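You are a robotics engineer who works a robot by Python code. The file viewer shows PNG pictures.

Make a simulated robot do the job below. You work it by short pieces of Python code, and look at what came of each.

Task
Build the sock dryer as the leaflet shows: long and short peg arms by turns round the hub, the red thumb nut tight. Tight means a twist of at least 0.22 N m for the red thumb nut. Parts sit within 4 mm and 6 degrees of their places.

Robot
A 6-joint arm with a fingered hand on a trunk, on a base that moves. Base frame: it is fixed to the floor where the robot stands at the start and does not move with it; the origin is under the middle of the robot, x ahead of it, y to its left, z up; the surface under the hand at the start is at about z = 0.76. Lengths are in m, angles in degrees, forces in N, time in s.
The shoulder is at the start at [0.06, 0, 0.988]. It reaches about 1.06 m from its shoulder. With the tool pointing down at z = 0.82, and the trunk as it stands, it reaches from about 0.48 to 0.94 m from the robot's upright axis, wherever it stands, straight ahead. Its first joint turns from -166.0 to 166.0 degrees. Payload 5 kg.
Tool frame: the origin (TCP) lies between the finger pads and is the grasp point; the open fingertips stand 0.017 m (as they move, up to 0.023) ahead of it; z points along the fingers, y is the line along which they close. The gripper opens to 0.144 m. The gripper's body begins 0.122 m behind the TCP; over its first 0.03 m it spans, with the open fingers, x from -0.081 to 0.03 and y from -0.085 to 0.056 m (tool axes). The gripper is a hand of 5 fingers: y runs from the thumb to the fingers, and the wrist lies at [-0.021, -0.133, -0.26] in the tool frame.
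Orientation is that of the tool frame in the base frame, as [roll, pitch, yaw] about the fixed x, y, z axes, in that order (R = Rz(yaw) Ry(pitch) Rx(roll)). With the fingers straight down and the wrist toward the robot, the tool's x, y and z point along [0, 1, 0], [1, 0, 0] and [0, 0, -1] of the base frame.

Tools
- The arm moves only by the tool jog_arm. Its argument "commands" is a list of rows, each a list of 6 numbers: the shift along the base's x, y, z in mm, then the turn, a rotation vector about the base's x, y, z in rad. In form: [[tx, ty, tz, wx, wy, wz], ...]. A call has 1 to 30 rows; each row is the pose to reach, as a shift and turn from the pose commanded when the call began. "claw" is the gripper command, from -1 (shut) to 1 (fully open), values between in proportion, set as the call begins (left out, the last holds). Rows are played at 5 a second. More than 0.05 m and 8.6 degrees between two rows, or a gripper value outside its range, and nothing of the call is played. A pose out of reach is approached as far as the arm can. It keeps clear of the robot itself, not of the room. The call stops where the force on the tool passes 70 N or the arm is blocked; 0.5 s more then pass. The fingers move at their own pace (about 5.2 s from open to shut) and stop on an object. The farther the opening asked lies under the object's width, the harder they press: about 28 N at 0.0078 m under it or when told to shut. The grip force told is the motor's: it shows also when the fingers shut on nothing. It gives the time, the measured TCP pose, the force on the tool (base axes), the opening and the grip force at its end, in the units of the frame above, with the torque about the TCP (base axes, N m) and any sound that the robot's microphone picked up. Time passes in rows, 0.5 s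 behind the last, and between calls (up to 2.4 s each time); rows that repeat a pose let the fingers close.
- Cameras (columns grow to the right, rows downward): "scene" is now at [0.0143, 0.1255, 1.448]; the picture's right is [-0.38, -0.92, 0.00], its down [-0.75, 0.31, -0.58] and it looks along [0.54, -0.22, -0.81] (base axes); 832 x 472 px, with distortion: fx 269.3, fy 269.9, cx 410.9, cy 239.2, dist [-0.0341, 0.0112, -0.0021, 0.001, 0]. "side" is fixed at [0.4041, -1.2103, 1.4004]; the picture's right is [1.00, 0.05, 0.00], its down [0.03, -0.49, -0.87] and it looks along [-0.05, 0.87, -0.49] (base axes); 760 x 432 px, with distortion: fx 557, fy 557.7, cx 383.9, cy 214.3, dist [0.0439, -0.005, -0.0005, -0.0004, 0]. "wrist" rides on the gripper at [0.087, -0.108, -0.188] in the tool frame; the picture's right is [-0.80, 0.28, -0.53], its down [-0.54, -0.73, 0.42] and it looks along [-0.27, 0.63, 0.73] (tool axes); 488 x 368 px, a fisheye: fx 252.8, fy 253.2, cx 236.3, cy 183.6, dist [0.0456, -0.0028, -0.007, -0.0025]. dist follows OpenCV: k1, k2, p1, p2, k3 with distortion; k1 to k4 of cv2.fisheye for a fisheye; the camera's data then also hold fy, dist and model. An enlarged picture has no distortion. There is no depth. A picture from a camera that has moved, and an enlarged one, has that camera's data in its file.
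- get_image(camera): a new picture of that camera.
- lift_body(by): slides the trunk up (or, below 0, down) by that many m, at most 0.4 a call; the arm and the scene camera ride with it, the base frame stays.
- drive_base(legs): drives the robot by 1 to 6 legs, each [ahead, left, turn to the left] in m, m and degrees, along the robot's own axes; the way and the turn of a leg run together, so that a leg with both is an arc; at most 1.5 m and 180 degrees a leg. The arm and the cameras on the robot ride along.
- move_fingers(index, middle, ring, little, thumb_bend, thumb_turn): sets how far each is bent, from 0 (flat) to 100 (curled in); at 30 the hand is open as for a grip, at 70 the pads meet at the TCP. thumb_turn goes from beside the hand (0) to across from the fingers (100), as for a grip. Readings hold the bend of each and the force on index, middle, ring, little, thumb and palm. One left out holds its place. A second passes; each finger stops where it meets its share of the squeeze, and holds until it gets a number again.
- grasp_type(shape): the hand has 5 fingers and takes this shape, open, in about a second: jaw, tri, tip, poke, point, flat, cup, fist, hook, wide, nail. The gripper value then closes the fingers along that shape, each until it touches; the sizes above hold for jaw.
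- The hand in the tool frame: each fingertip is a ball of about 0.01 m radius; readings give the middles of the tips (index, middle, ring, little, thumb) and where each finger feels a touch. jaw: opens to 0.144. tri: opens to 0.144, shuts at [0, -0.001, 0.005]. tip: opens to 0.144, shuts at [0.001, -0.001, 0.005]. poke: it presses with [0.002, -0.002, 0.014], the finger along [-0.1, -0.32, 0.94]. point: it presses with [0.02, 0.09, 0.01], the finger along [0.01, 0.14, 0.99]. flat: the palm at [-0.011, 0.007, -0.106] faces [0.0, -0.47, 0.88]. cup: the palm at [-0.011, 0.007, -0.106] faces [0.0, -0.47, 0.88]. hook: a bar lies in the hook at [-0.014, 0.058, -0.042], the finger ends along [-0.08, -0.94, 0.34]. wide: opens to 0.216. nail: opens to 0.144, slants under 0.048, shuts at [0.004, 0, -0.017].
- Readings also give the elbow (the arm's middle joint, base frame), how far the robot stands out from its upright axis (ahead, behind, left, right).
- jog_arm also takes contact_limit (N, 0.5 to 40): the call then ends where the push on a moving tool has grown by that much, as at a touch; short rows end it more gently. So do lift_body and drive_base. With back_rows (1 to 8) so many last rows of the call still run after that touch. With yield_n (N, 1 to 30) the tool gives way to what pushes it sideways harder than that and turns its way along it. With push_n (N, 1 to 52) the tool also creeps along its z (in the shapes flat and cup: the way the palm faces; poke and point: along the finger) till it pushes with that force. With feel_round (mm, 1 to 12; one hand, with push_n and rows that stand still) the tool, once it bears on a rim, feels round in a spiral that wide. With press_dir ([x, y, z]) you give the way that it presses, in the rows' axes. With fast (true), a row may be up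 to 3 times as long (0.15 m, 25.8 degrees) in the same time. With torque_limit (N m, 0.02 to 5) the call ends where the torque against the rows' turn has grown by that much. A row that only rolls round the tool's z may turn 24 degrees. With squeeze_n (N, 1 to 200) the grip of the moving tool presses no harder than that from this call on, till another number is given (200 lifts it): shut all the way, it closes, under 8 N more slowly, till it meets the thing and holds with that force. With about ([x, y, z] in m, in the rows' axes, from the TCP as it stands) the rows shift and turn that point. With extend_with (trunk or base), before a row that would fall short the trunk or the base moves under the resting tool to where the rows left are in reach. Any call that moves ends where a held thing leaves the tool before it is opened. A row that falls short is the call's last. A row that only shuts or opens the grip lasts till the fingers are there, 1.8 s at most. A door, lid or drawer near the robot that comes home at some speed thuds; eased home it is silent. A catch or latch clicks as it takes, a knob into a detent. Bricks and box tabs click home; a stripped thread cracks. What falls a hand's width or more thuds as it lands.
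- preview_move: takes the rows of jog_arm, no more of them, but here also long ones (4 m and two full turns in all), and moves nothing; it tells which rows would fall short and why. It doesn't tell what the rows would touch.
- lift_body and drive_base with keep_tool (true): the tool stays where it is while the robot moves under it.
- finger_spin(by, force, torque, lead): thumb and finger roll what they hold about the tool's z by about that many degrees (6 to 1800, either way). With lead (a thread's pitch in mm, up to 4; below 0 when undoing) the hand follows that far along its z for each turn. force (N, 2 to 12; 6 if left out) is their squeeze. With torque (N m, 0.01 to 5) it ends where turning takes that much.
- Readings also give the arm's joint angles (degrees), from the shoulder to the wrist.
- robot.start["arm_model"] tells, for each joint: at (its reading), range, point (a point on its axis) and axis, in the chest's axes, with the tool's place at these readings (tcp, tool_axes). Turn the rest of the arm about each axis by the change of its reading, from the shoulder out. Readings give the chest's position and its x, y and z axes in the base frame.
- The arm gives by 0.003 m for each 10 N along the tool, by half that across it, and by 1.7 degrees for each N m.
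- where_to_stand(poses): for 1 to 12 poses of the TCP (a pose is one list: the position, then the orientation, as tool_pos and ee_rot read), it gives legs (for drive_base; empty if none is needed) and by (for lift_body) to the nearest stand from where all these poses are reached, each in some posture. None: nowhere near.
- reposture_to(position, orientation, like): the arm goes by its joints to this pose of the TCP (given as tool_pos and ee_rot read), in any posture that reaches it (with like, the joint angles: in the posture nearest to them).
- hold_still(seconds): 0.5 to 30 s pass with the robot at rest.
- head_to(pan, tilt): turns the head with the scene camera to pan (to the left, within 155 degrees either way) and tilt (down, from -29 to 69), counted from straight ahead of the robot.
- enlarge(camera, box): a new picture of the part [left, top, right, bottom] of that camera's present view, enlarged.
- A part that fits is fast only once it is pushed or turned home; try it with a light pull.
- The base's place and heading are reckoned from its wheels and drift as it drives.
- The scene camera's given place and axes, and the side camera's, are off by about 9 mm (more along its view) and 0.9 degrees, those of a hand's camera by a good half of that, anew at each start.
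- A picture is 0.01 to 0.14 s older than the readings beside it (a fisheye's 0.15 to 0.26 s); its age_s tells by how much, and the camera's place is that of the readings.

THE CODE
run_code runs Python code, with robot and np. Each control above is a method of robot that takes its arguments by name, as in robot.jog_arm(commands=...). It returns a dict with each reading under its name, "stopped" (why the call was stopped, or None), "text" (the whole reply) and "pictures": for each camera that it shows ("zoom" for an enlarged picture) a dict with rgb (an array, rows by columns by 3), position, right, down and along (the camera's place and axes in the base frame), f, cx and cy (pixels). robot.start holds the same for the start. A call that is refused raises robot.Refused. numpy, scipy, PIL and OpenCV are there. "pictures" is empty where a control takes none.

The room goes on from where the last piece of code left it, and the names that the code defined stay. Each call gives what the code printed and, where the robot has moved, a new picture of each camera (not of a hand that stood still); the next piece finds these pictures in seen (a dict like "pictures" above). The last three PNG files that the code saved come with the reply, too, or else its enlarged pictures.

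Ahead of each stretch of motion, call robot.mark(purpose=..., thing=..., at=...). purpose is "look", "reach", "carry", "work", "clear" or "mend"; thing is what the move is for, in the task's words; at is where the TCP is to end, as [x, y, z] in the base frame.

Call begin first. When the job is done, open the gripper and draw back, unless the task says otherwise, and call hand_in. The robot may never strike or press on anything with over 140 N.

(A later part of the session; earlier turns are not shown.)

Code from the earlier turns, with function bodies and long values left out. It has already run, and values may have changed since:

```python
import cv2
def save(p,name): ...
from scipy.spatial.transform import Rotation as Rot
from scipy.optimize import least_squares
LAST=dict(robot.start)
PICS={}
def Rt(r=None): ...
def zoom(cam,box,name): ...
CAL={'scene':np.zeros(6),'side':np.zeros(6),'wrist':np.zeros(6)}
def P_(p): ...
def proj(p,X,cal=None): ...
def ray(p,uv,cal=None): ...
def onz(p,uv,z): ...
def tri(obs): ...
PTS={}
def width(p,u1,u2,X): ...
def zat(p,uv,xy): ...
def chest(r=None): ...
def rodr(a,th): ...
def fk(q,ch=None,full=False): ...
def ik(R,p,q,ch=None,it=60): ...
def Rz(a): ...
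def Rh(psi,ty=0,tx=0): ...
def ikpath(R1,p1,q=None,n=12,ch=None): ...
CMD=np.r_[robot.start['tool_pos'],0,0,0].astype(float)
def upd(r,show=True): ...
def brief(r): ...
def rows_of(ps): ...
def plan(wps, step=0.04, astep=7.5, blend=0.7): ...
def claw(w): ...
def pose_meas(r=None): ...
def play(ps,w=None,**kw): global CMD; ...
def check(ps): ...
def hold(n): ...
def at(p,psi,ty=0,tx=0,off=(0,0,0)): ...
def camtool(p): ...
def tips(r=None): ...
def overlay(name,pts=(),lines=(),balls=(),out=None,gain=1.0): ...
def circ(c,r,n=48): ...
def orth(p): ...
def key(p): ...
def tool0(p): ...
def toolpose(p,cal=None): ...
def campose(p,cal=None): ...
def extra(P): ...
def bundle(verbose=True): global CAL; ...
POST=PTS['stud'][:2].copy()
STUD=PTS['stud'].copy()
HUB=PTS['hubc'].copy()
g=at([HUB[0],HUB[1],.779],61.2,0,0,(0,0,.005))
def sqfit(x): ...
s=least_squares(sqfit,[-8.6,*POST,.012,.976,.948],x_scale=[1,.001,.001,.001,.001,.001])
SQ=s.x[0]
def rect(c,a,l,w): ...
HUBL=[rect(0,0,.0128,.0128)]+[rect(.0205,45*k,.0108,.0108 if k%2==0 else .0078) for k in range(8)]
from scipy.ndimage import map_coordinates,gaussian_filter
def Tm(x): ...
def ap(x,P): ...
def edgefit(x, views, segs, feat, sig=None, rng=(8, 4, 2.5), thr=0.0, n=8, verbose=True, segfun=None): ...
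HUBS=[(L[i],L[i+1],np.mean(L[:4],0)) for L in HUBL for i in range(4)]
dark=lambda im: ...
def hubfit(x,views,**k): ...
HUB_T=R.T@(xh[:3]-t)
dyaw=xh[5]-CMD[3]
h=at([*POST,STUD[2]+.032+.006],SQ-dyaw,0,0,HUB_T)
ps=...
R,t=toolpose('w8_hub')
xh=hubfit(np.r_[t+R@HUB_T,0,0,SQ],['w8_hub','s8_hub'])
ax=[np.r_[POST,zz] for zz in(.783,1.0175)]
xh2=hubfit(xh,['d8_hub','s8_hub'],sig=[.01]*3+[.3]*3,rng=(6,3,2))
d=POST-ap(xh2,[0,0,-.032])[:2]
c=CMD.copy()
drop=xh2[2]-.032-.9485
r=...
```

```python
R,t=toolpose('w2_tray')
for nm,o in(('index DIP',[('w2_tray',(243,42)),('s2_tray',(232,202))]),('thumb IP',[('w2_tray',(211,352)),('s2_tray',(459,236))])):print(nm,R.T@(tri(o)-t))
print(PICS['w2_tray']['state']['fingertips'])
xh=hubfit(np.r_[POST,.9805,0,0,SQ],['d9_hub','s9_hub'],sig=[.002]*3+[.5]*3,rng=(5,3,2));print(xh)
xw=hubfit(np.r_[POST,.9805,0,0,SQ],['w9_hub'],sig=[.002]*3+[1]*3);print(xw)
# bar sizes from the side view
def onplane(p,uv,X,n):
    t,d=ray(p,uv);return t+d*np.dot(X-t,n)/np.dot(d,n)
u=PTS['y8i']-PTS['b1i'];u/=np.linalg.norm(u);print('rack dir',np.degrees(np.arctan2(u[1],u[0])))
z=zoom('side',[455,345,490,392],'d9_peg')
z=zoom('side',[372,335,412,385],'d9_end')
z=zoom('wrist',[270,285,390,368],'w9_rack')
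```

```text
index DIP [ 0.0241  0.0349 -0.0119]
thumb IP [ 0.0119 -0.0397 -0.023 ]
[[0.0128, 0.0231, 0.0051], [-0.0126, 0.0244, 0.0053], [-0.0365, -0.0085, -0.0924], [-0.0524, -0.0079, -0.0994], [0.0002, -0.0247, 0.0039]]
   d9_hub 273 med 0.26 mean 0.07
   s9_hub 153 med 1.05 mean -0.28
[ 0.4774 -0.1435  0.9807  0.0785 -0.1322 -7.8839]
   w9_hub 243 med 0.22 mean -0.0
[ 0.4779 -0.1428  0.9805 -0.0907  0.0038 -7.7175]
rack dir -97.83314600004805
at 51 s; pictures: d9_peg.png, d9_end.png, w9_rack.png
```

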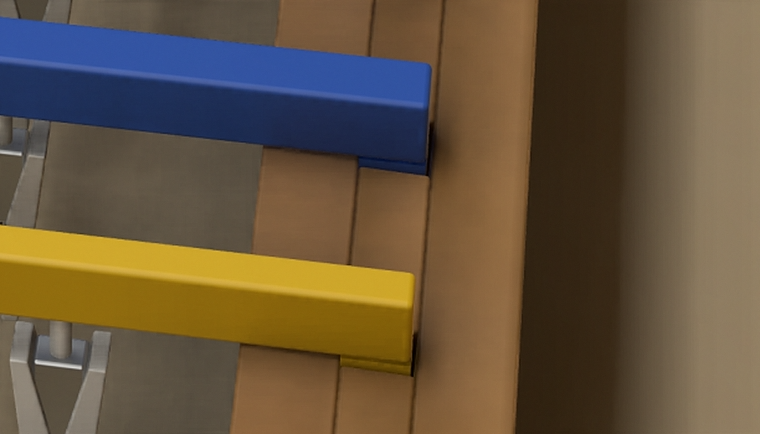

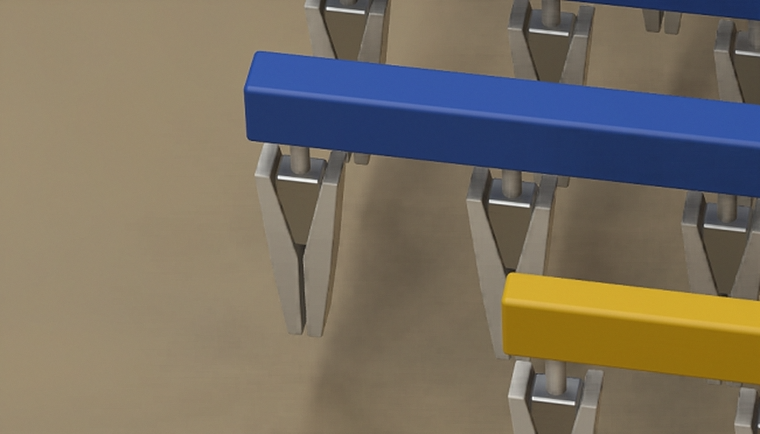

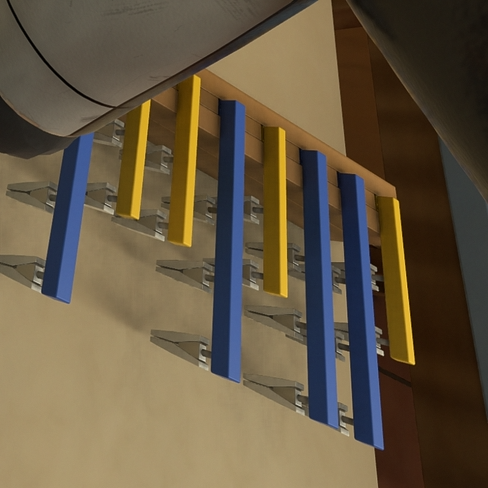

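```python
RK=-97.83;UR=np.array([np.cos(np.radians(RK)),np.sin(np.radians(RK)),0]);UO=np.array([UR[1],-UR[0],0]);print(UO)
for nm,q in(('b7i',[(432,64),(428,106),(426,166)]),('y8i',[(414,272),(412,303),(410,364)])):
    q=np.array([onplane('d9_peg',uv,PTS[nm],UO) for uv in q]);print(nm,q,np.linalg.norm(np.diff(q,axis=0),axis=1))
for uv in[(250,70),(300,150),(512,172),(727,197),(304,335),(268,146)]:
    X=onplane('d9_end',uv,PTS['b7i'],UR)-PTS['b7i'];print(X@UO,X[2])
for uv in[(506,288),(556,362)]:
    X=onplane('d9_end',uv,PTS['y8i'],UR)-PTS['y8i'];print(X@UO,X[2])
X=onplane('d9_peg',(359,158),PTS['b7i']+UR*.005,UR)-PTS['b7i'];print('peg',X@UO,X[2])
HUBX=np.array([.4774,-.1436,.9806,0,0,-7.8])
c=CMD.copy()
robot.mark(purpose='clear',thing='hub',at=[c[0],c[1]-.03,1.06])
r=play([c,c,c+[0,0,.004,0,0,0],c+[0,0,.016,0,0,0],c+[0,0,.035,0,0,0]],w=.07)
r=play(plan([(c+[0,0,.075,0,0,0],.02),(c+[0,-.05,.08,0,0,0],.02)]),w=.018)
print(r['fingertips'],r['bend'])
z=zoom('side',[415,75,505,145],'d10_hand')
T=tips();overlay('d10_hand',T,[],[(T[i],.01) for i in(0,1,4)],gain=1.6)
z=zoom('scene',[415,155,465,195],'s10_hub')
```

```text
[-0.9907  0.1362  0.    ]
b7i [[ 0.4982 -0.6113  0.8325]
 [ 0.4976 -0.6158  0.8282]
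 [ 0.4937 -0.6445  0.844 ]] [0.0062 0.033 ]
y8i [[ 0.4923 -0.6531  0.8315]
 [ 0.4911 -0.6616  0.8341]
 [ 0.4875 -0.688   0.8496]] [0.009  0.0308]
0.14450625805717043 -0.0069411743775563695
0.13604855028165294 -0.02323947146945171
0.10008501890540998 -0.02136147238285857
0.06422093426577383 -0.0200849252895412
0.13541989784452826 -0.0659285257274177
0.1415311314051628 -0.02337233987259757
0.09424580355389024 -0.005048324710847152
0.08594857844928754 -0.01945021386264656
peg 0.00947140622037277 -0.012848090421596847
stopped None pos [ 0.4794 -0.1423  1.0082] err mm [ 0.  -1.  -0.4] deg [-0.11 -0.09  0.17] F [-0.1, 0.6, -0.4] T [0.03, -0.02, -0.01] w 0.0693 gf 0.0 [0.0, 0.0, 0.0, 0.1, 0.0, 0.1]
    joints allow a turn about the tool's z of: [240.0, -100.0]
stopped None pos [ 0.4796 -0.1911  1.0535] err mm [ 0.2  0.2 -0.1] deg [ 0.09 -0.11  0.27] F [0.0, 0.1, -0.7] T [0.0, -0.01, -0.03] w 0.0156 gf 0.0 [0.0, 0.0, 0.0, 0.0, 0.0, 0.0]
    joints allow a turn about the tool's z of: [160.0, -90.0]
[[0.0117, 0.0184, 0.0049], [-0.0124, 0.0167, 0.0039], [-0.0344, -0.0103, -0.0802], [-0.0524, -0.0122, -0.0891], [0.0001, -0.0163, 0.0035]] [66.0, 66.0, 96.0, 97.0, 66.0, 100.0]
at 55 s; pictures: scene, wrist, side, d10_hand.png, s10_hub.png
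```

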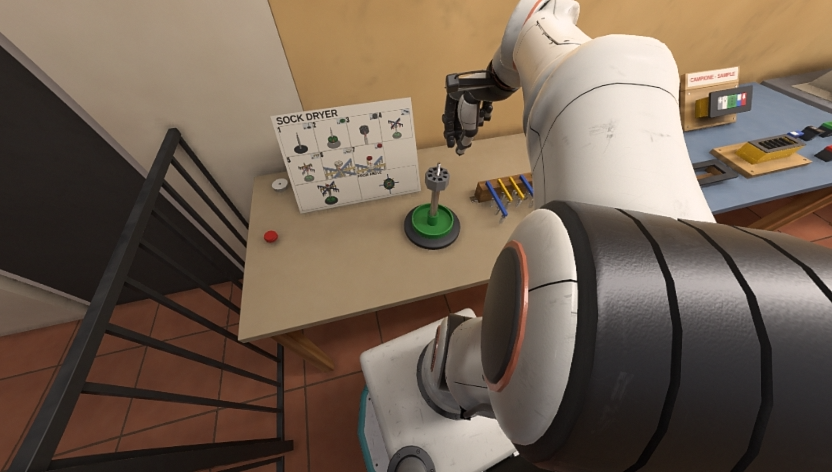

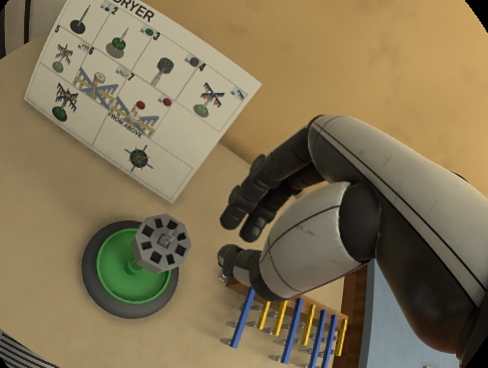

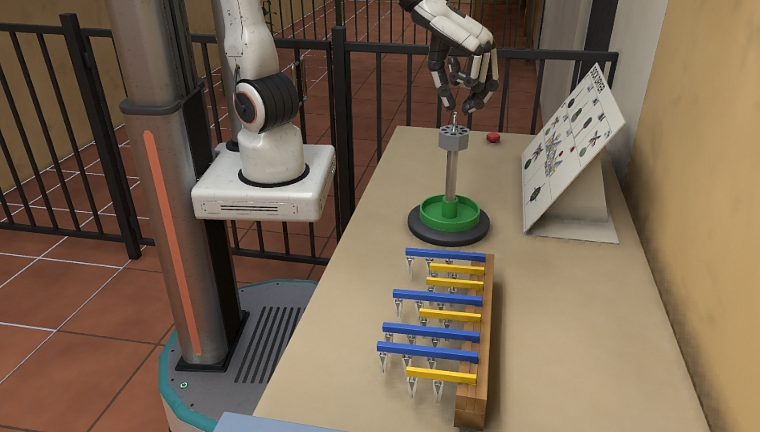

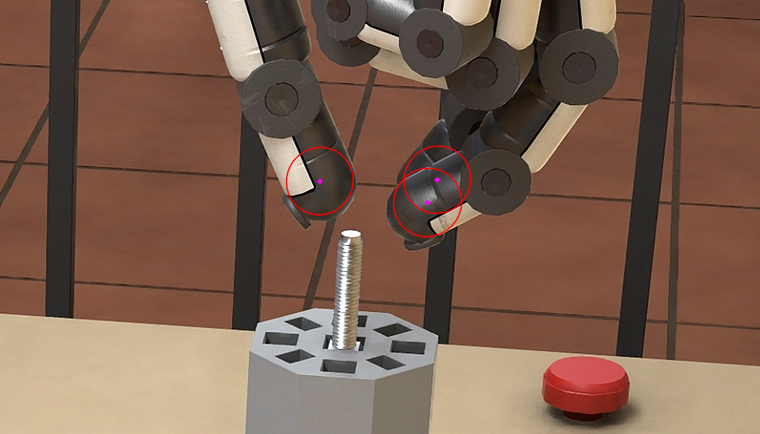

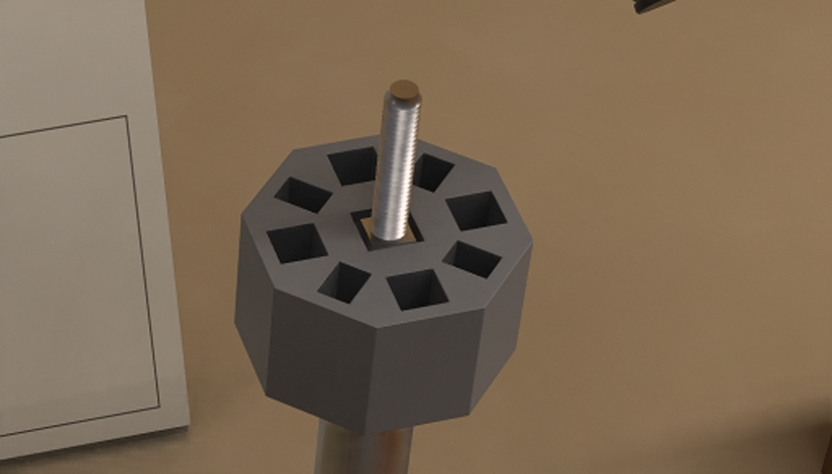

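```python
HUBX=hubfit(HUBX,['d10_hand','s10_hub'],sig=[.002]*3+[.5]*3,rng=(6,3,2));print(HUBX)
KIND='BYYBYBBY'
I0=np.mean([PTS[n]-UR*.042*k for n,k in(('b1i',0),('y2i',1),('y3i',2),('b4i',3),('b6i',5),('b7i',6),('y8i',7))],0);print(I0)
DIM={'B':(.1445,.010),'Y':(.0945,.007)};LT=.024
def boxsil(lo,hi,cam,skip=None):
    lo=np.array(lo);hi=np.array(hi);c=(lo+hi)/2;out=[]
    for ax in range(3):
        i,j=[k for k in range(3) if k!=ax]
        for si in(0,1):
            for sj in(0,1):
                vi=cam[i]>hi[i] if si else cam[i]<lo[i];vj=cam[j]>hi[j] if sj else cam[j]<lo[j]
                if vi!=vj:
                    a=lo.copy();a[i]=(lo,hi)[si][i];a[j]=(lo,hi)[sj][j];b=a.copy();b[ax]=hi[ax]
                    m=(a+b)/2;sh=np.sign(c-m)*.0003;sh[ax]=0
                    out.append((a+sh,b+sh,c))
    return out
def armsegs(kind,tenon):
    L,W=DIM[kind]
    def f(v,x):
        R,t=Tm(x);cam=R.T@(campose(PICS[v])[1]-t)
        s=boxsil([0,-W/2,-.012],[L,W/2,0],cam)
        if tenon:
            for a,b,c in boxsil([0,-W/2,-.012-LT+.003],[.010,W/2,-.012],cam):
                if abs(a[2]-b[2])>.005:s+=[(a,b,c)]*2
        return s
    return f
FE={'B':lambda im:(im[...,2]-im[...,0])/60,'Y':lambda im:(im[...,0]*.5+im[...,1]*.5-im[...,2]*1.4)/90}
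def armfit(x,views,kind,tenon=False,**k):return edgefit(x,views,None,FE[kind],thr=.07,segfun=armsegs(kind,tenon),**k)
def armlines(v,x,kind,tenon=False):return [ap(x,[a,b]) for a,b,c in armsegs(kind,tenon)(v,x)]
def rackpose(k):return np.r_[I0+UR*.042*k,0,2.4,RK+270]
GA=.039
def rawproj(cam,X):
    p=robot.get_image(camera=cam)['pictures'][cam];R=orth(p);c=CAL[cam];t=p['position']+R@c[:3];R=R@Rot.from_rotvec(c[3:]).as_matrix()
    y=((np.atleast_2d(X)-t)@R).reshape(-1,1,3);K=np.array([[p['f'],0,p['cx']],[0,p['fy'],p['cy']],[0,0,1]])
    fn=cv2.fisheye.projectPoints if p['model']=='fisheye' else cv2.projectPoints
    return fn(y,np.zeros(3),np.zeros(3),K,np.array(p['dist']))[0].reshape(-1,2),p['rgb'].shape
def zoomat(cam,X,hw,name,hh=None):
    uv,sh=rawproj(cam,X);u,v=uv[0];hh=hh or (hw if cam=='wrist' else hw*.57)
    u=np.clip(u,hw,sh[1]-hw);v=np.clip(v,hh,sh[0]-hh)
    return zoom(cam,[u-hw,v-hh,u+hw,v+hh],name)
xa=rackpose(0);gp=ap(xa,[GA,0,-.006])
g=at(gp,RK,2.4,0,(0.0005,0,.0045))
robot.mark(purpose='reach',thing='long peg arm',at=list(g[:3]))
r=upd(robot.grasp_type(shape='tip'),False);print(r['fingertips'])
ps=plan([[.485,-.30,1.045,-45,0,0],g+[0,0,.12,0,0,0],(g+[0,0,.05,0,0,0],.018),(g+[0,0,.026,0,0,0],.008)],step=.025,astep=7)
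check(ps)
r=play(ps,w=.02);print(r['fingertips'])
z=zoomat('wrist',gp,65,'w11');z=zoomat('side',gp+UO*.03,60,'d11');z=zoomat('scene',gp+UO*.03,45,'s11')
xa=armfit(xa,['w11','d11'],'B',sig=[.003]*3+[1,1,2],rng=(10,5,2.5));print(xa,rackpose(0))
R,t=toolpose('w11');T=np.array(LAST['fingertips'])@R.T+t
for n in('w11','d11','s11'):overlay(n,[gp],armlines(n,xa,'B'),[(T[i],.01) for i in(0,4)],gain=1.4)
```

```text
d10_hand 203 med 0.78 mean -0.03
   s10_hub 269 med 0.17 mean 0.1
[ 0.4781 -0.1437  0.9808 -0.0162  0.0405 -7.5934]
[ 0.5317 -0.3668  0.8336]
[[0.0018, 0.0791, 0.0055], [-0.0121, -0.0058, -0.0657], [-0.0353, -0.01, -0.0788], [-0.0518, -0.0123, -0.0882], [0.0006, -0.0805, 0.0026]]
22 rows ok True max dq [ 1.  3.  0.  1.  7.  3. 12.] end [ 28.  13.   0. 112. -63.  57.  86.]
stopped None pos [ 0.4921 -0.3619  0.8565] err mm [-0.6 -0.5  0. ] deg [0.04 0.3  0.03] F [0.6, 0.1, -0.4] T [0.02, 0.01, 0.02] w 0.0188 gf 0.0 [0.0, 0.0, 0.0, 0.0, 0.1, 0.1]
    joints allow a turn about the tool's z of: [160.0, -40.0]
[[0.001, 0.0191, 0.0059], [-0.0117, -0.0043, -0.0662], [-0.0353, -0.01, -0.0788], [-0.0505, -0.0125, -0.0884], [-0.0001, -0.0213, 0.0046]]
   w11 53 med 0.22 mean 0.04
   d11 154 med 0.25 mean 0.01
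[  0.5315  -0.3681   0.8344   0.0885   2.1934 172.4018] [  0.5317  -0.3668   0.8336   0.       2.4    172.17  ]
at 60 s; pictures: scene, wrist, side, w11.png, d11.png, s11.png
```

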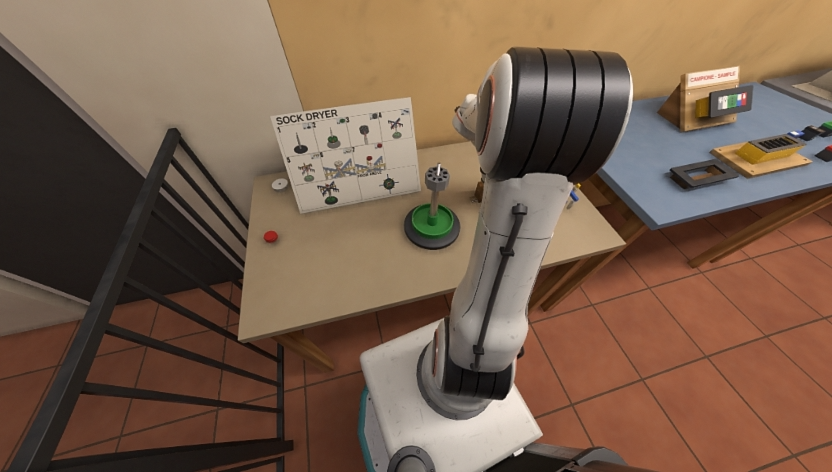

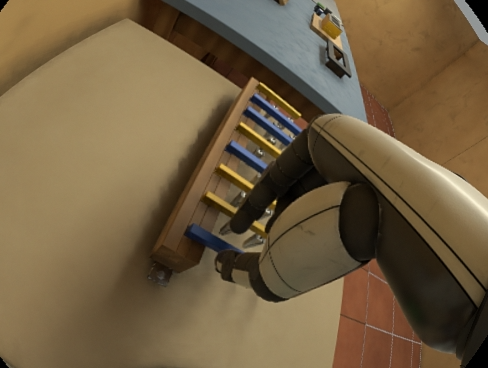

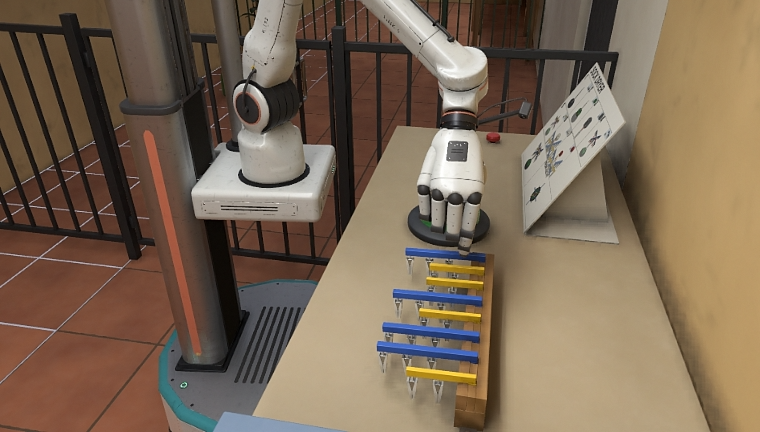

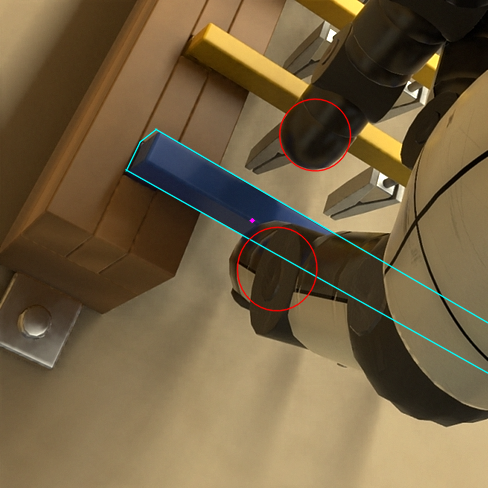

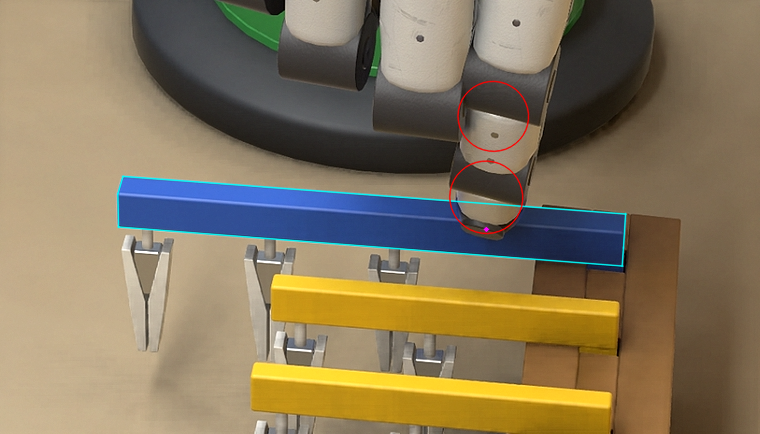

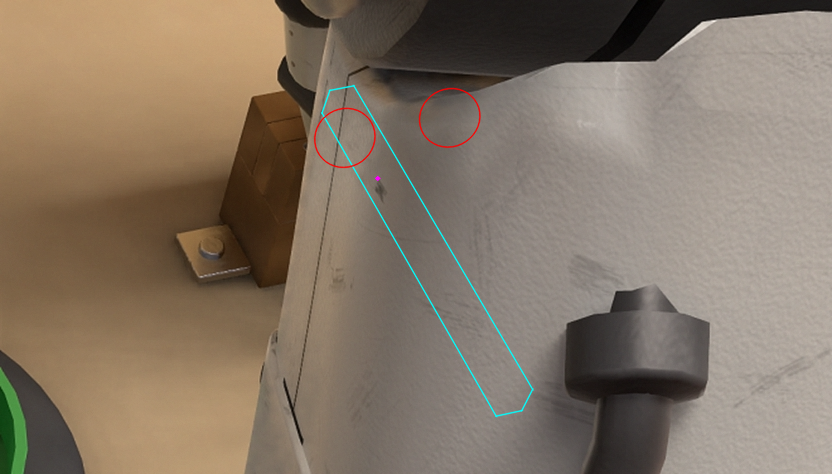

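```python
def grip_arm(xa,wn,sq=18):
    gp=ap(xa,[GA,0,-.006]);R,t=toolpose(wn);mid=t+R@np.array([.0005,-.001,.005]);d=gp-mid;print('move',d)
    c=CMD.copy();g=c.copy();g[:3]+=d
    ps=[np.r_[c[:2]+d[:2]*a,c[2]+d[2]*b,c[3:]] for a,b in((.7,.15),(1,.4),(1,.7),(1,.92),(1,1))]
    r=play(ps,contact_limit=5)
    if r['stopped']:return r
    r=play(hold(4),w=0,squeeze_n=sq);print(r['fingertips']);return r
r=grip_arm(xa,'w11')
z=zoomat('wrist',gp,65,'w12');z=zoomat('side',gp+UO*.03,60,'d12')
xa=armfit(xa,['w12','d12'],'B',sig=[.003]*3+[2,2,3],rng=(10,5,2.5));print(xa)
for n in('w12','d12'):overlay(n,[],armlines(n,xa,'B'),gain=1.4)
```

```text
move [ 0.0005 -0.0012 -0.0242]
stopped None pos [ 0.4925 -0.3632  0.8323] err mm [-0.7 -0.6  0.1] deg [0.03 0.2  0.13] F [0.1, -0.2, 0.1] T [-0.01, 0.01, 0.02] w 0.0188 gf 0.1 [0.1, 0.0, 0.1, 0.1, 0.0, 0.0]
    joints allow a turn about the tool's z of: [160.0, -40.0]
stopped None pos [ 0.4924 -0.3631  0.8322] err mm [-0.8 -0.5 -0. ] deg [ 0.14  0.28 -0.17] F [-1.0, -0.4, -0.3] T [-0.05, 0.01, -0.02] w 0.0083 gf 18.2 [16.4, 0.0, 0.0, 0.1, 16.0, 0.0]
    mean force: [-0.41, -0.34, 0.24]
    touch: [[0.0019, 0.0042, 0.0053], -, -, -, [-0.0001, -0.005, 0.0033]]
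    joints allow a turn about the tool's z of: [160.0, -40.0]
[[0.0022, 0.0113, 0.005], [-0.0122, -0.0044, -0.0817], [-0.0361, -0.0078, -0.092], [-0.0521, -0.0077, -0.0987], [-0.0007, -0.014, 0.0027]]
   w12 43 med 0.17 mean -0.03
   d12 139 med 0.24 mean 0.01
[  0.5317  -0.3675   0.8345   0.103    1.6138 173.5236]
at 64 s; pictures: scene, wrist, side, w12.png, d12.png
```

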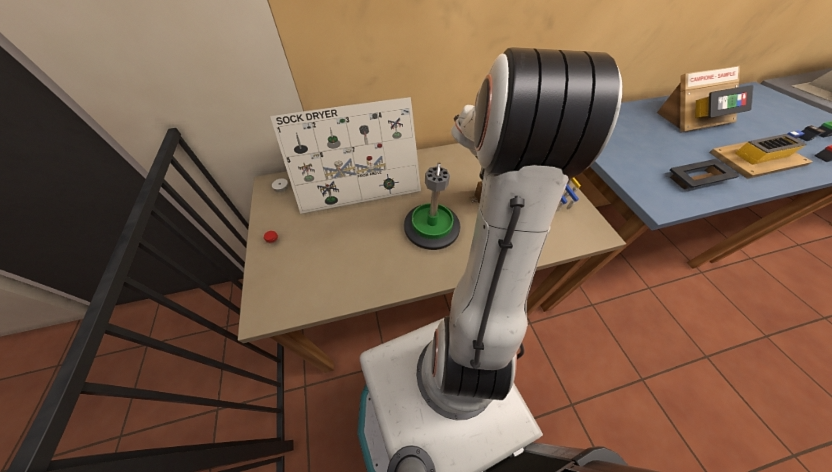

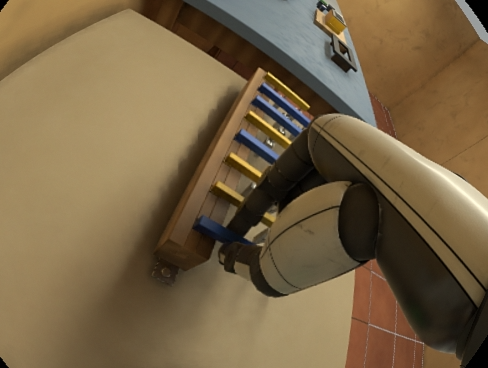

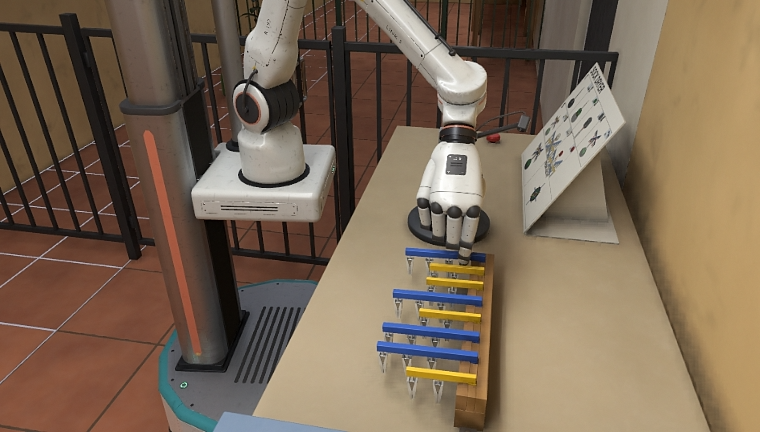

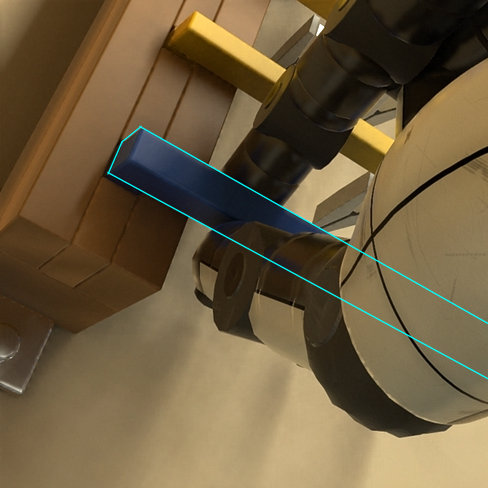

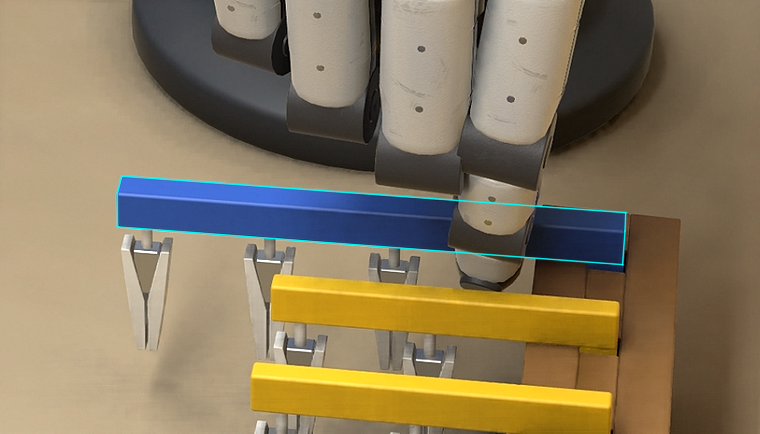

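```python
c=CMD.copy();lv=-xa[4]
robot.mark(purpose='carry',thing='long peg arm',at=[POST[0]-.054,POST[1]+.007,.991])
r=play([c+[0,0,dz,0,lv*min(1,dz/.006),0] for dz in(.002,.006,.011,.016,.021,.026,.031,.036,.041,.046)],contact_limit=8)
xa[2]+=LAST['tool_pos'][2]-c[2];xa[4]=0;gp=ap(xa,[GA,0,-.006])
z=zoomat('wrist',gp,65,'w13');z=zoomat('side',gp+UO*.03,60,'d13');z=zoomat('side',ap(xa,[.005,0,-.02]),25,'d13b')
xa=armfit(xa,['w13','d13'],'B',sig=[.003]*3+[3,3,4],rng=(14,7,2.5));print(xa,LAST['fingertips'])
for n in('w13','d13','d13b'):overlay(n,[],armlines(n,xa,'B',True),gain=1.4)
```

```text
stopped None pos [ 0.4939 -0.364   0.8776] err mm [ 0.7 -1.4 -0.6] deg [-0.17  0.21 -0.07] F [-0.1, 0.0, -1.3] T [0.04, -0.04, -0.02] w 0.0082 gf 18.4 [16.0, 0.1, 0.0, 0.0, 16.0, 0.0]
    touch: [[0.0015, 0.0059, 0.005], -, -, -, [-0.0001, -0.005, 0.003]]
    joints allow a turn about the tool's z of: [160.0, -40.0]
   w13 44 med 0.28 mean 0.03
   d13 139 med 0.24 mean 0.03
[  0.5325  -0.3677   0.88     0.4552   1.6891 174.2848] [[0.0022, 0.0113, 0.005], [-0.0119, -0.0035, -0.0835], [-0.0349, -0.0069, -0.0931], [-0.0521, -0.0086, -0.1007], [-0.0007, -0.014, 0.0027]]
at 66 s; pictures: scene, wrist, side, w13.png, d13.png, d13b.png
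```

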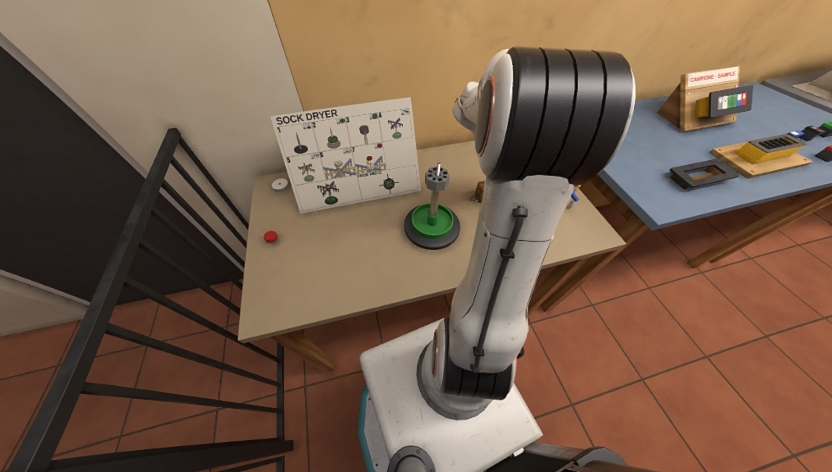

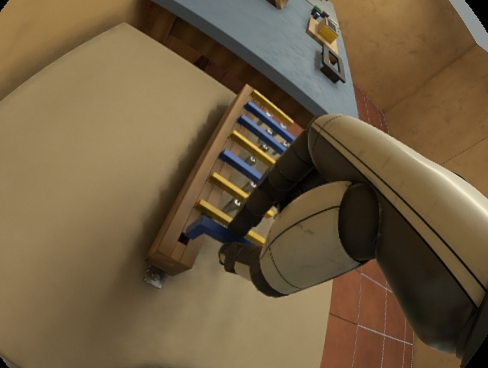

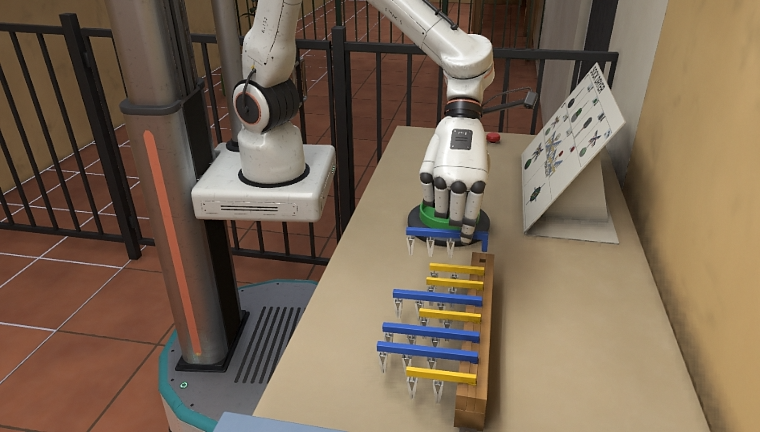

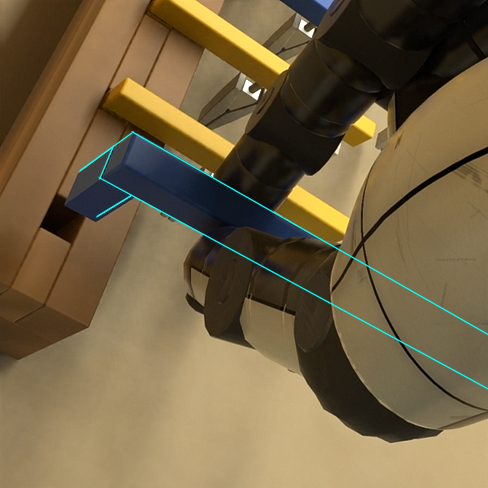

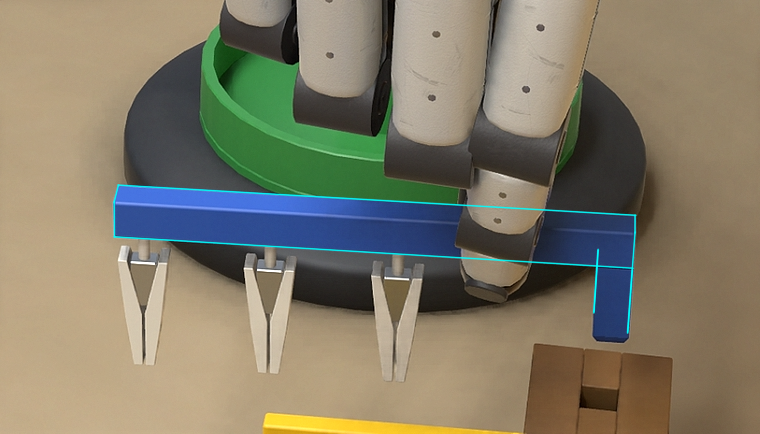

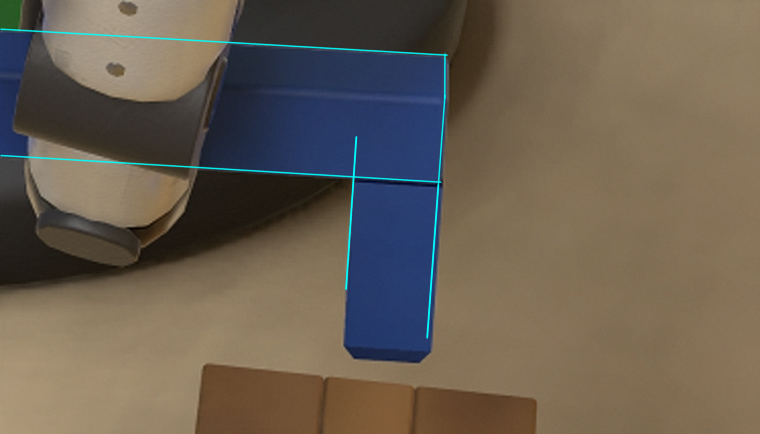

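```python
R_,t_=Tm(xa)
for uv in[(430,350),(420,362),(344,346),(355,359)]:print(R_.T@(onplane('d13b',uv,ap(xa,[0,.005,0]),R_[:,1])-t_))
LT=.026
xa=armfit(xa,['w13','d13','d13b'],'B',True,sig=[.003]*3+[3,3,4],rng=(5,2.5));print(xa)
HUBX=np.array([.4777,-.1437,.9807,0,0,-7.7])
def inhand(xa,wn):
    R,t=toolpose(wn);Ra,ta=Tm(xa);return R.T@Ra,R.T@(ta-t)
def armpose(IH,R,t):
    return np.r_[t+R@IH[1],Rot.from_matrix(R@IH[0]).as_euler('xyz',degrees=True)]
def seat(k,up=0,H=None):
    H=HUBX if H is None else H;a=H[5]+45*k
    return np.r_[H[:3]+Rz(a)@[.0155,0,.012+up],0,0,a]
def toolfor(x,IH,guess):
    Ra,ta=Tm(x);R=Ra@IH[0].T;t=ta-R@IH[1]
    return np.r_[t,least_squares(lambda a:Rot.from_matrix(R@Rh(*a).T).as_rotvec(),guess).x]
def hoverlook(tag,k,kind,IH,cams='wds'):
    s=seat(k);X=ap(s,[.012,0,.002]);names=[]
    if 'w' in cams:zoomat('wrist',ap(s,[.003,0,.002]),50,'w'+tag);names.append('w'+tag)
    if 'd' in cams:zoomat('side',ap(s,[.025,0,.002]),52,'d'+tag);names.append('d'+tag)
    if 's' in cams:zoomat('scene',ap(s,[.015,0,.002]),40,'s'+tag);names.append('s'+tag)
    return names,armpose(IH,*toolpose('w'+tag))
IH=inhand(xa,'w13');K=4
h=toolfor(seat(K,LT+.005),IH,[-97.8,0,0]);print(h)
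c=CMD.copy()
ps=plan([(c+[0,0,.05,0,0,0],.025),np.r_[c[0]-.02,c[1]+.04,1.04,h[3:]],h+[0,-.02,.03,0,0,0],(h+[0,0,.015,0,0,0],.02),(h,.008)],step=.035)
check(ps);r=play(ps)
names,xa=hoverlook('14',K,'B',IH)
for n in names:overlay(n,[],armlines(n,xa,'B',True)+[ap(HUBX,L) for L in HUBL],gain=1.4)
```

```text
[-0.0002  0.005  -0.0345]
[ 0.0009  0.005  -0.0362]
[ 0.0097  0.005  -0.0347]
[ 0.0083  0.005  -0.0364]
   w13 67 med 0.43 mean 0.38
   d13 177 med 0.37 mean 0.11
   d13b 44 med 0.48 mean -0.13
[  0.5327  -0.3675   0.8797  -0.2062   1.3301 174.7341]
[   0.423    -0.1364    1.0223 -100.334    -0.5982   -0.5062]
16 rows ok True max dq [4. 3. 0. 3. 1. 5. 3.] end [ -0. -13.   0. 117. -69. 104.  74.]
stopped None pos [ 0.4222 -0.1383  1.0217] err mm [-0.8 -1.9 -0.6] deg [ 0.09 -0.12 -0.07] F [1.0, -0.1, -0.2] T [0.04, 0.02, -0.03] w 0.0082 gf 17.4 [15.8, 0.1, 0.0, 0.0, 15.9, 0.0]
    touch: [[0.0009, 0.0053, 0.0053], -, -, -, [0.0009, -0.0047, 0.0046]]
    joints allow a turn about the tool's z of: [150.0, -80.0]
at 70 s; pictures: scene, wrist, side, w14.png, d14.png, s14.png
```

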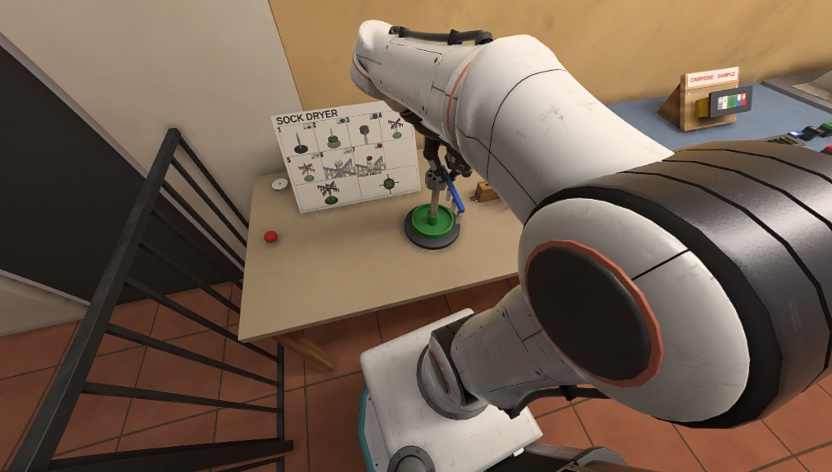

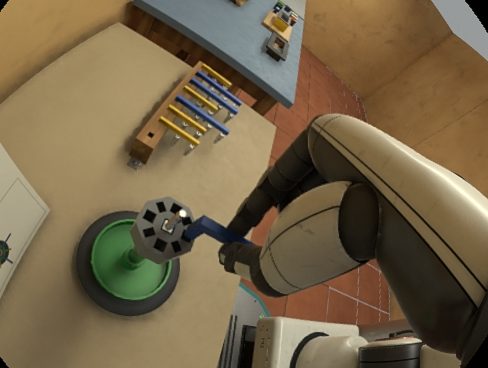

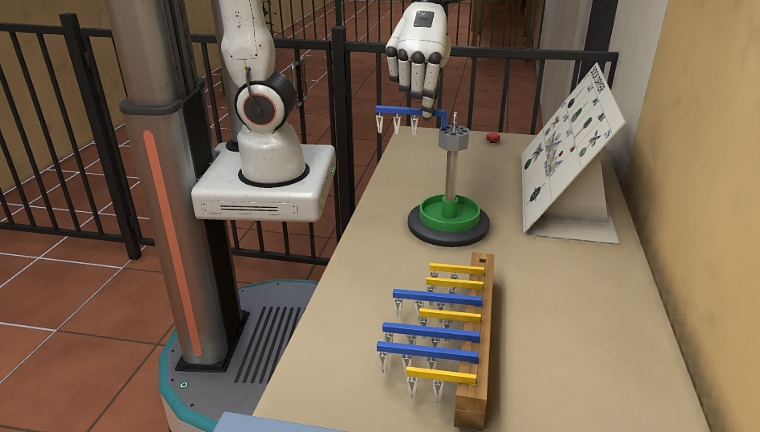

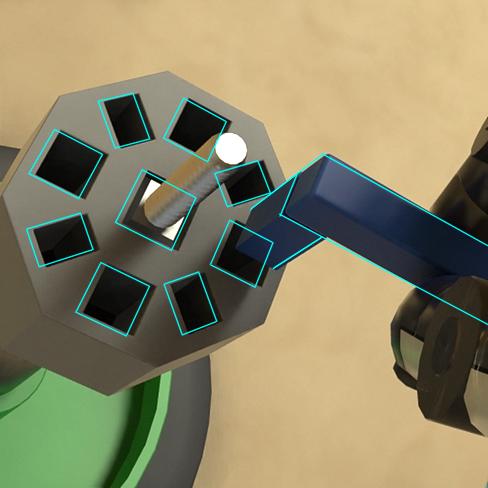

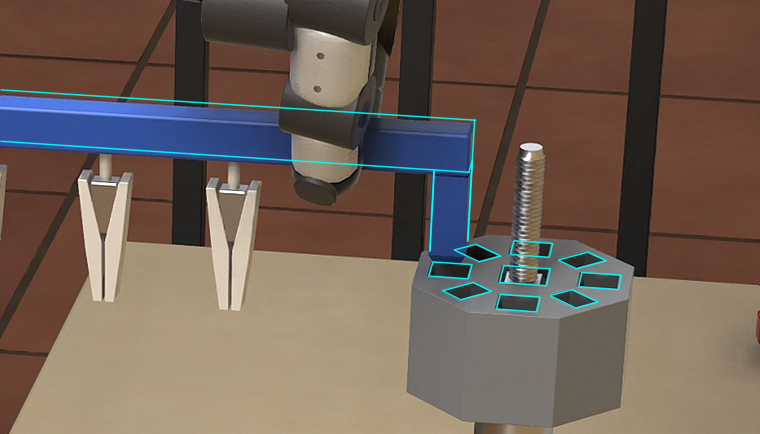

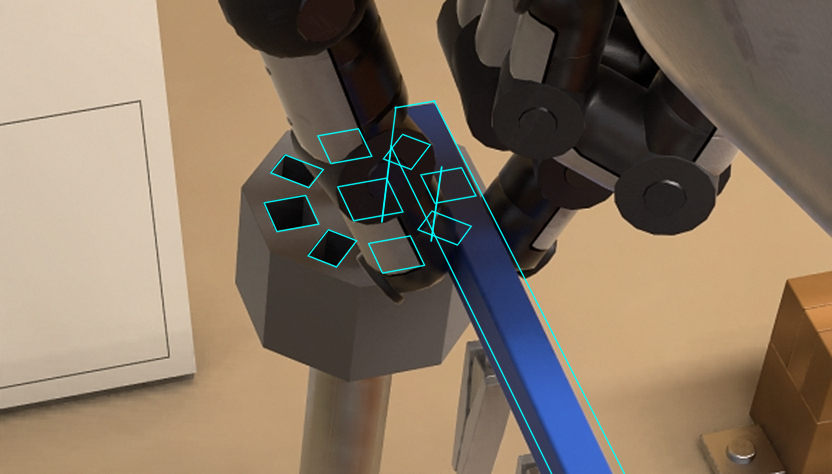

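```python
LT=.024;FILLED=[]
def register(v,skip=()):
    segs=[(L[i],L[i+1],np.mean(L[:4],0)) for k,L in enumerate(HUBL) if k-1 not in list(skip)+FILLED for i in range(4)]
    x=edgefit(HUBX,[v],segs,dark,thr=.06,sig=[.002,.002,.0002,.02,.02,.3],rng=(10,5,2.5))
    X=np.zeros(3);d=proj(v,ap(x,X))-proj(v,ap(HUBX,X));PICS[v]['cx']+=d[0];PICS[v]['cy']+=d[1];print('   reg',v,d.round(1),round(x[5],2))
def report(xa,k):
    s=seat(k);tip=ap(xa,[.005,0,-.012-LT]);so=ap(s,[.005,0,-.012]);d=tip-so
    print('arm',xa,'\n tip-socket mm',(d*1000).round(2),'in socket axes',(Tm(s)[0].T@d*1000).round(2),'yaw err',round((xa[5]-s[5]+180)%360-180,2));return d
RAW={}
_ov=overlay
def overlay(name,*a,**k):
    k.setdefault('out','o_'+name+'.png');_ov(name,*a,**k)
for n in names:register(n,[K])
xa=armfit(xa,names,'B',True,sig=[.003]*3+[3,3,4],rng=(12,6,2.5));d=report(xa,K)
for n in names:overlay(n,[],armlines(n,xa,'B',True)+[ap(HUBX,L) for L in HUBL],gain=1.4)
```

```text
w14 238 med 0.25 mean -0.02
   reg w14 [6.  0.2] -7.58
   d14 229 med 0.23 mean 0.04
   reg d14 [-1.6 -0.1] -7.64
   s14 98 med 0.22 mean 0.03
   reg s14 [-1.  -0.6] -7.69
   w14 48 med 0.17 mean -0.12
   d14 165 med 0.25 mean -0.0
   s14 96 med 0.17 mean -0.05
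arm [  0.461   -0.1438   1.0223  -1.3877   0.6154 171.3672] 
 tip-socket mm [-0.81 -1.29  5.59] in socket axes [0.63 1.38 5.59] yaw err -0.93
at 70 s; pictures: o_w14.png, o_d14.png, o_s14.png
```

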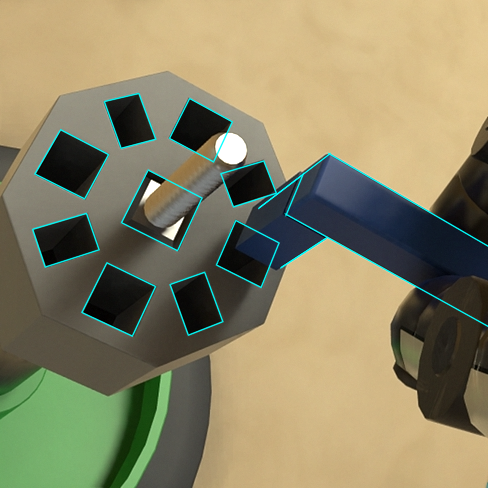

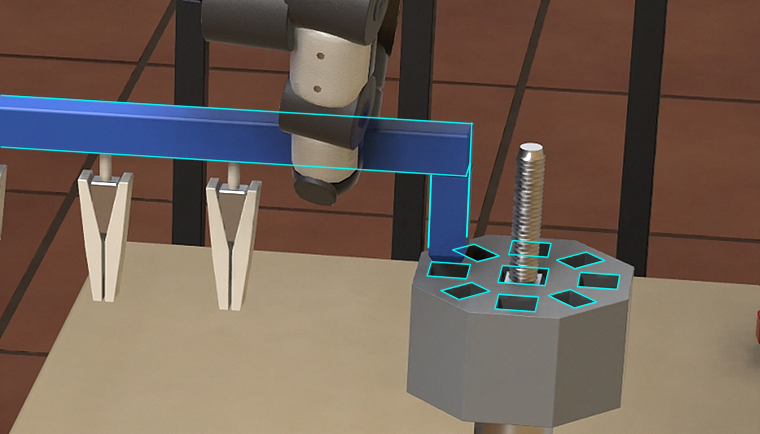

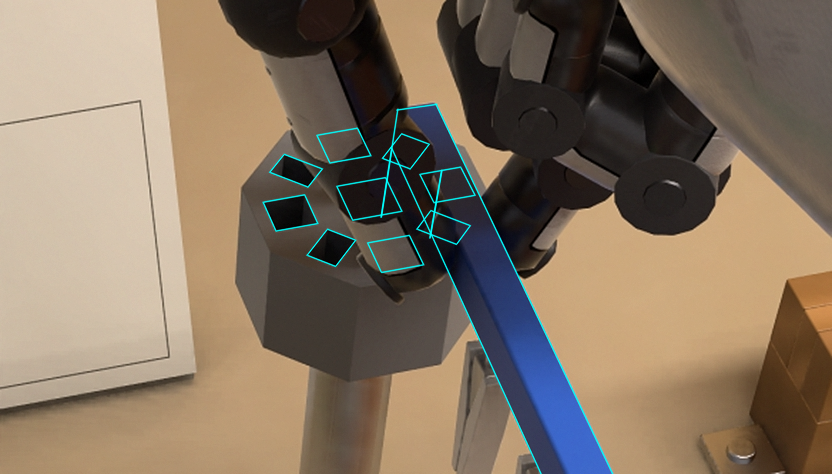

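```python
def corrected(xa,k,up,pitch=.3):
    IHc=(Rh(*CMD[3:]).T@Tm(xa)[0],Rh(*CMD[3:]).T@(xa[:3]-CMD[:3]));s=seat(k,up);s[4]=pitch
    return toolfor(s,IHc,CMD[3:])
def insert(xa,k,lim=4):
    up=xa[2]-seat(k)[2];ups=[u for u in np.r_[LT+.003,LT+.0015,LT,LT-.0015,LT-.003,LT-.006,.014,.010,.006,.003,.001,0,-.001] if u<up]
    r=play([corrected(xa,k,u) for u in ups],contact_limit=lim);return r
z0=LAST['tool_pos'][2];IH=inhand(xa,'w14')
r=insert(xa,K);print('left',xa[2]-seat(K)[2]-(z0-r['tool_pos'][2]))
names,xa=hoverlook('15',K,'B',IH)
for n in names:register(n,[K])
xa=armfit(xa,names,'B',False,sig=[.003]*3+[3,3,4],rng=(12,6,2.5));d=report(xa,K)
for n in names:overlay(n,[],armlines(n,xa,'B'),gain=1.4)
```

```text
stopped None pos [ 0.4231 -0.1364  0.9914] err mm [-1.1 -1.5 -0.4] deg [0.01 0.03 0.03] F [-1.2, 1.2, 0.6] T [-0.03, -0.06, -0.02] w 0.0074 gf 18.3 [15.0, 0.0, 0.1, 0.0, 14.9, 0.0]
    touch: [[0.0017, 0.0052, 0.0056], -, -, -, [0.0008, -0.0044, 0.0049]]
    joints allow a turn about the tool's z of: [140.0, -90.0]
left -0.0006701767976964312
   w15 226 med 0.23 mean -0.02
   reg w15 [ 2.2 -0.4] -7.92
   d15 230 med 0.44 mean 0.02
   reg d15 [-1.5 -0.5] -7.68
   s15 50 med 0.6 mean 0.1
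   reg s15 [-0.3 -1.1] -7.69
   w15 37 med 0.33 mean -0.27
   d15 123 med 0.21 mean 0.03
   s15 60 med 0.43 mean -0.06
arm [  0.4621  -0.1421   0.9928  -0.5752   1.2636 170.6412] 
 tip-socket mm [  0.63  -0.11 -24.01] in socket axes [ -0.64   0.03 -24.01] yaw err -1.66
at 73 s; pictures: scene, wrist, side, o_w15.png, o_d15.png, o_s15.png
```

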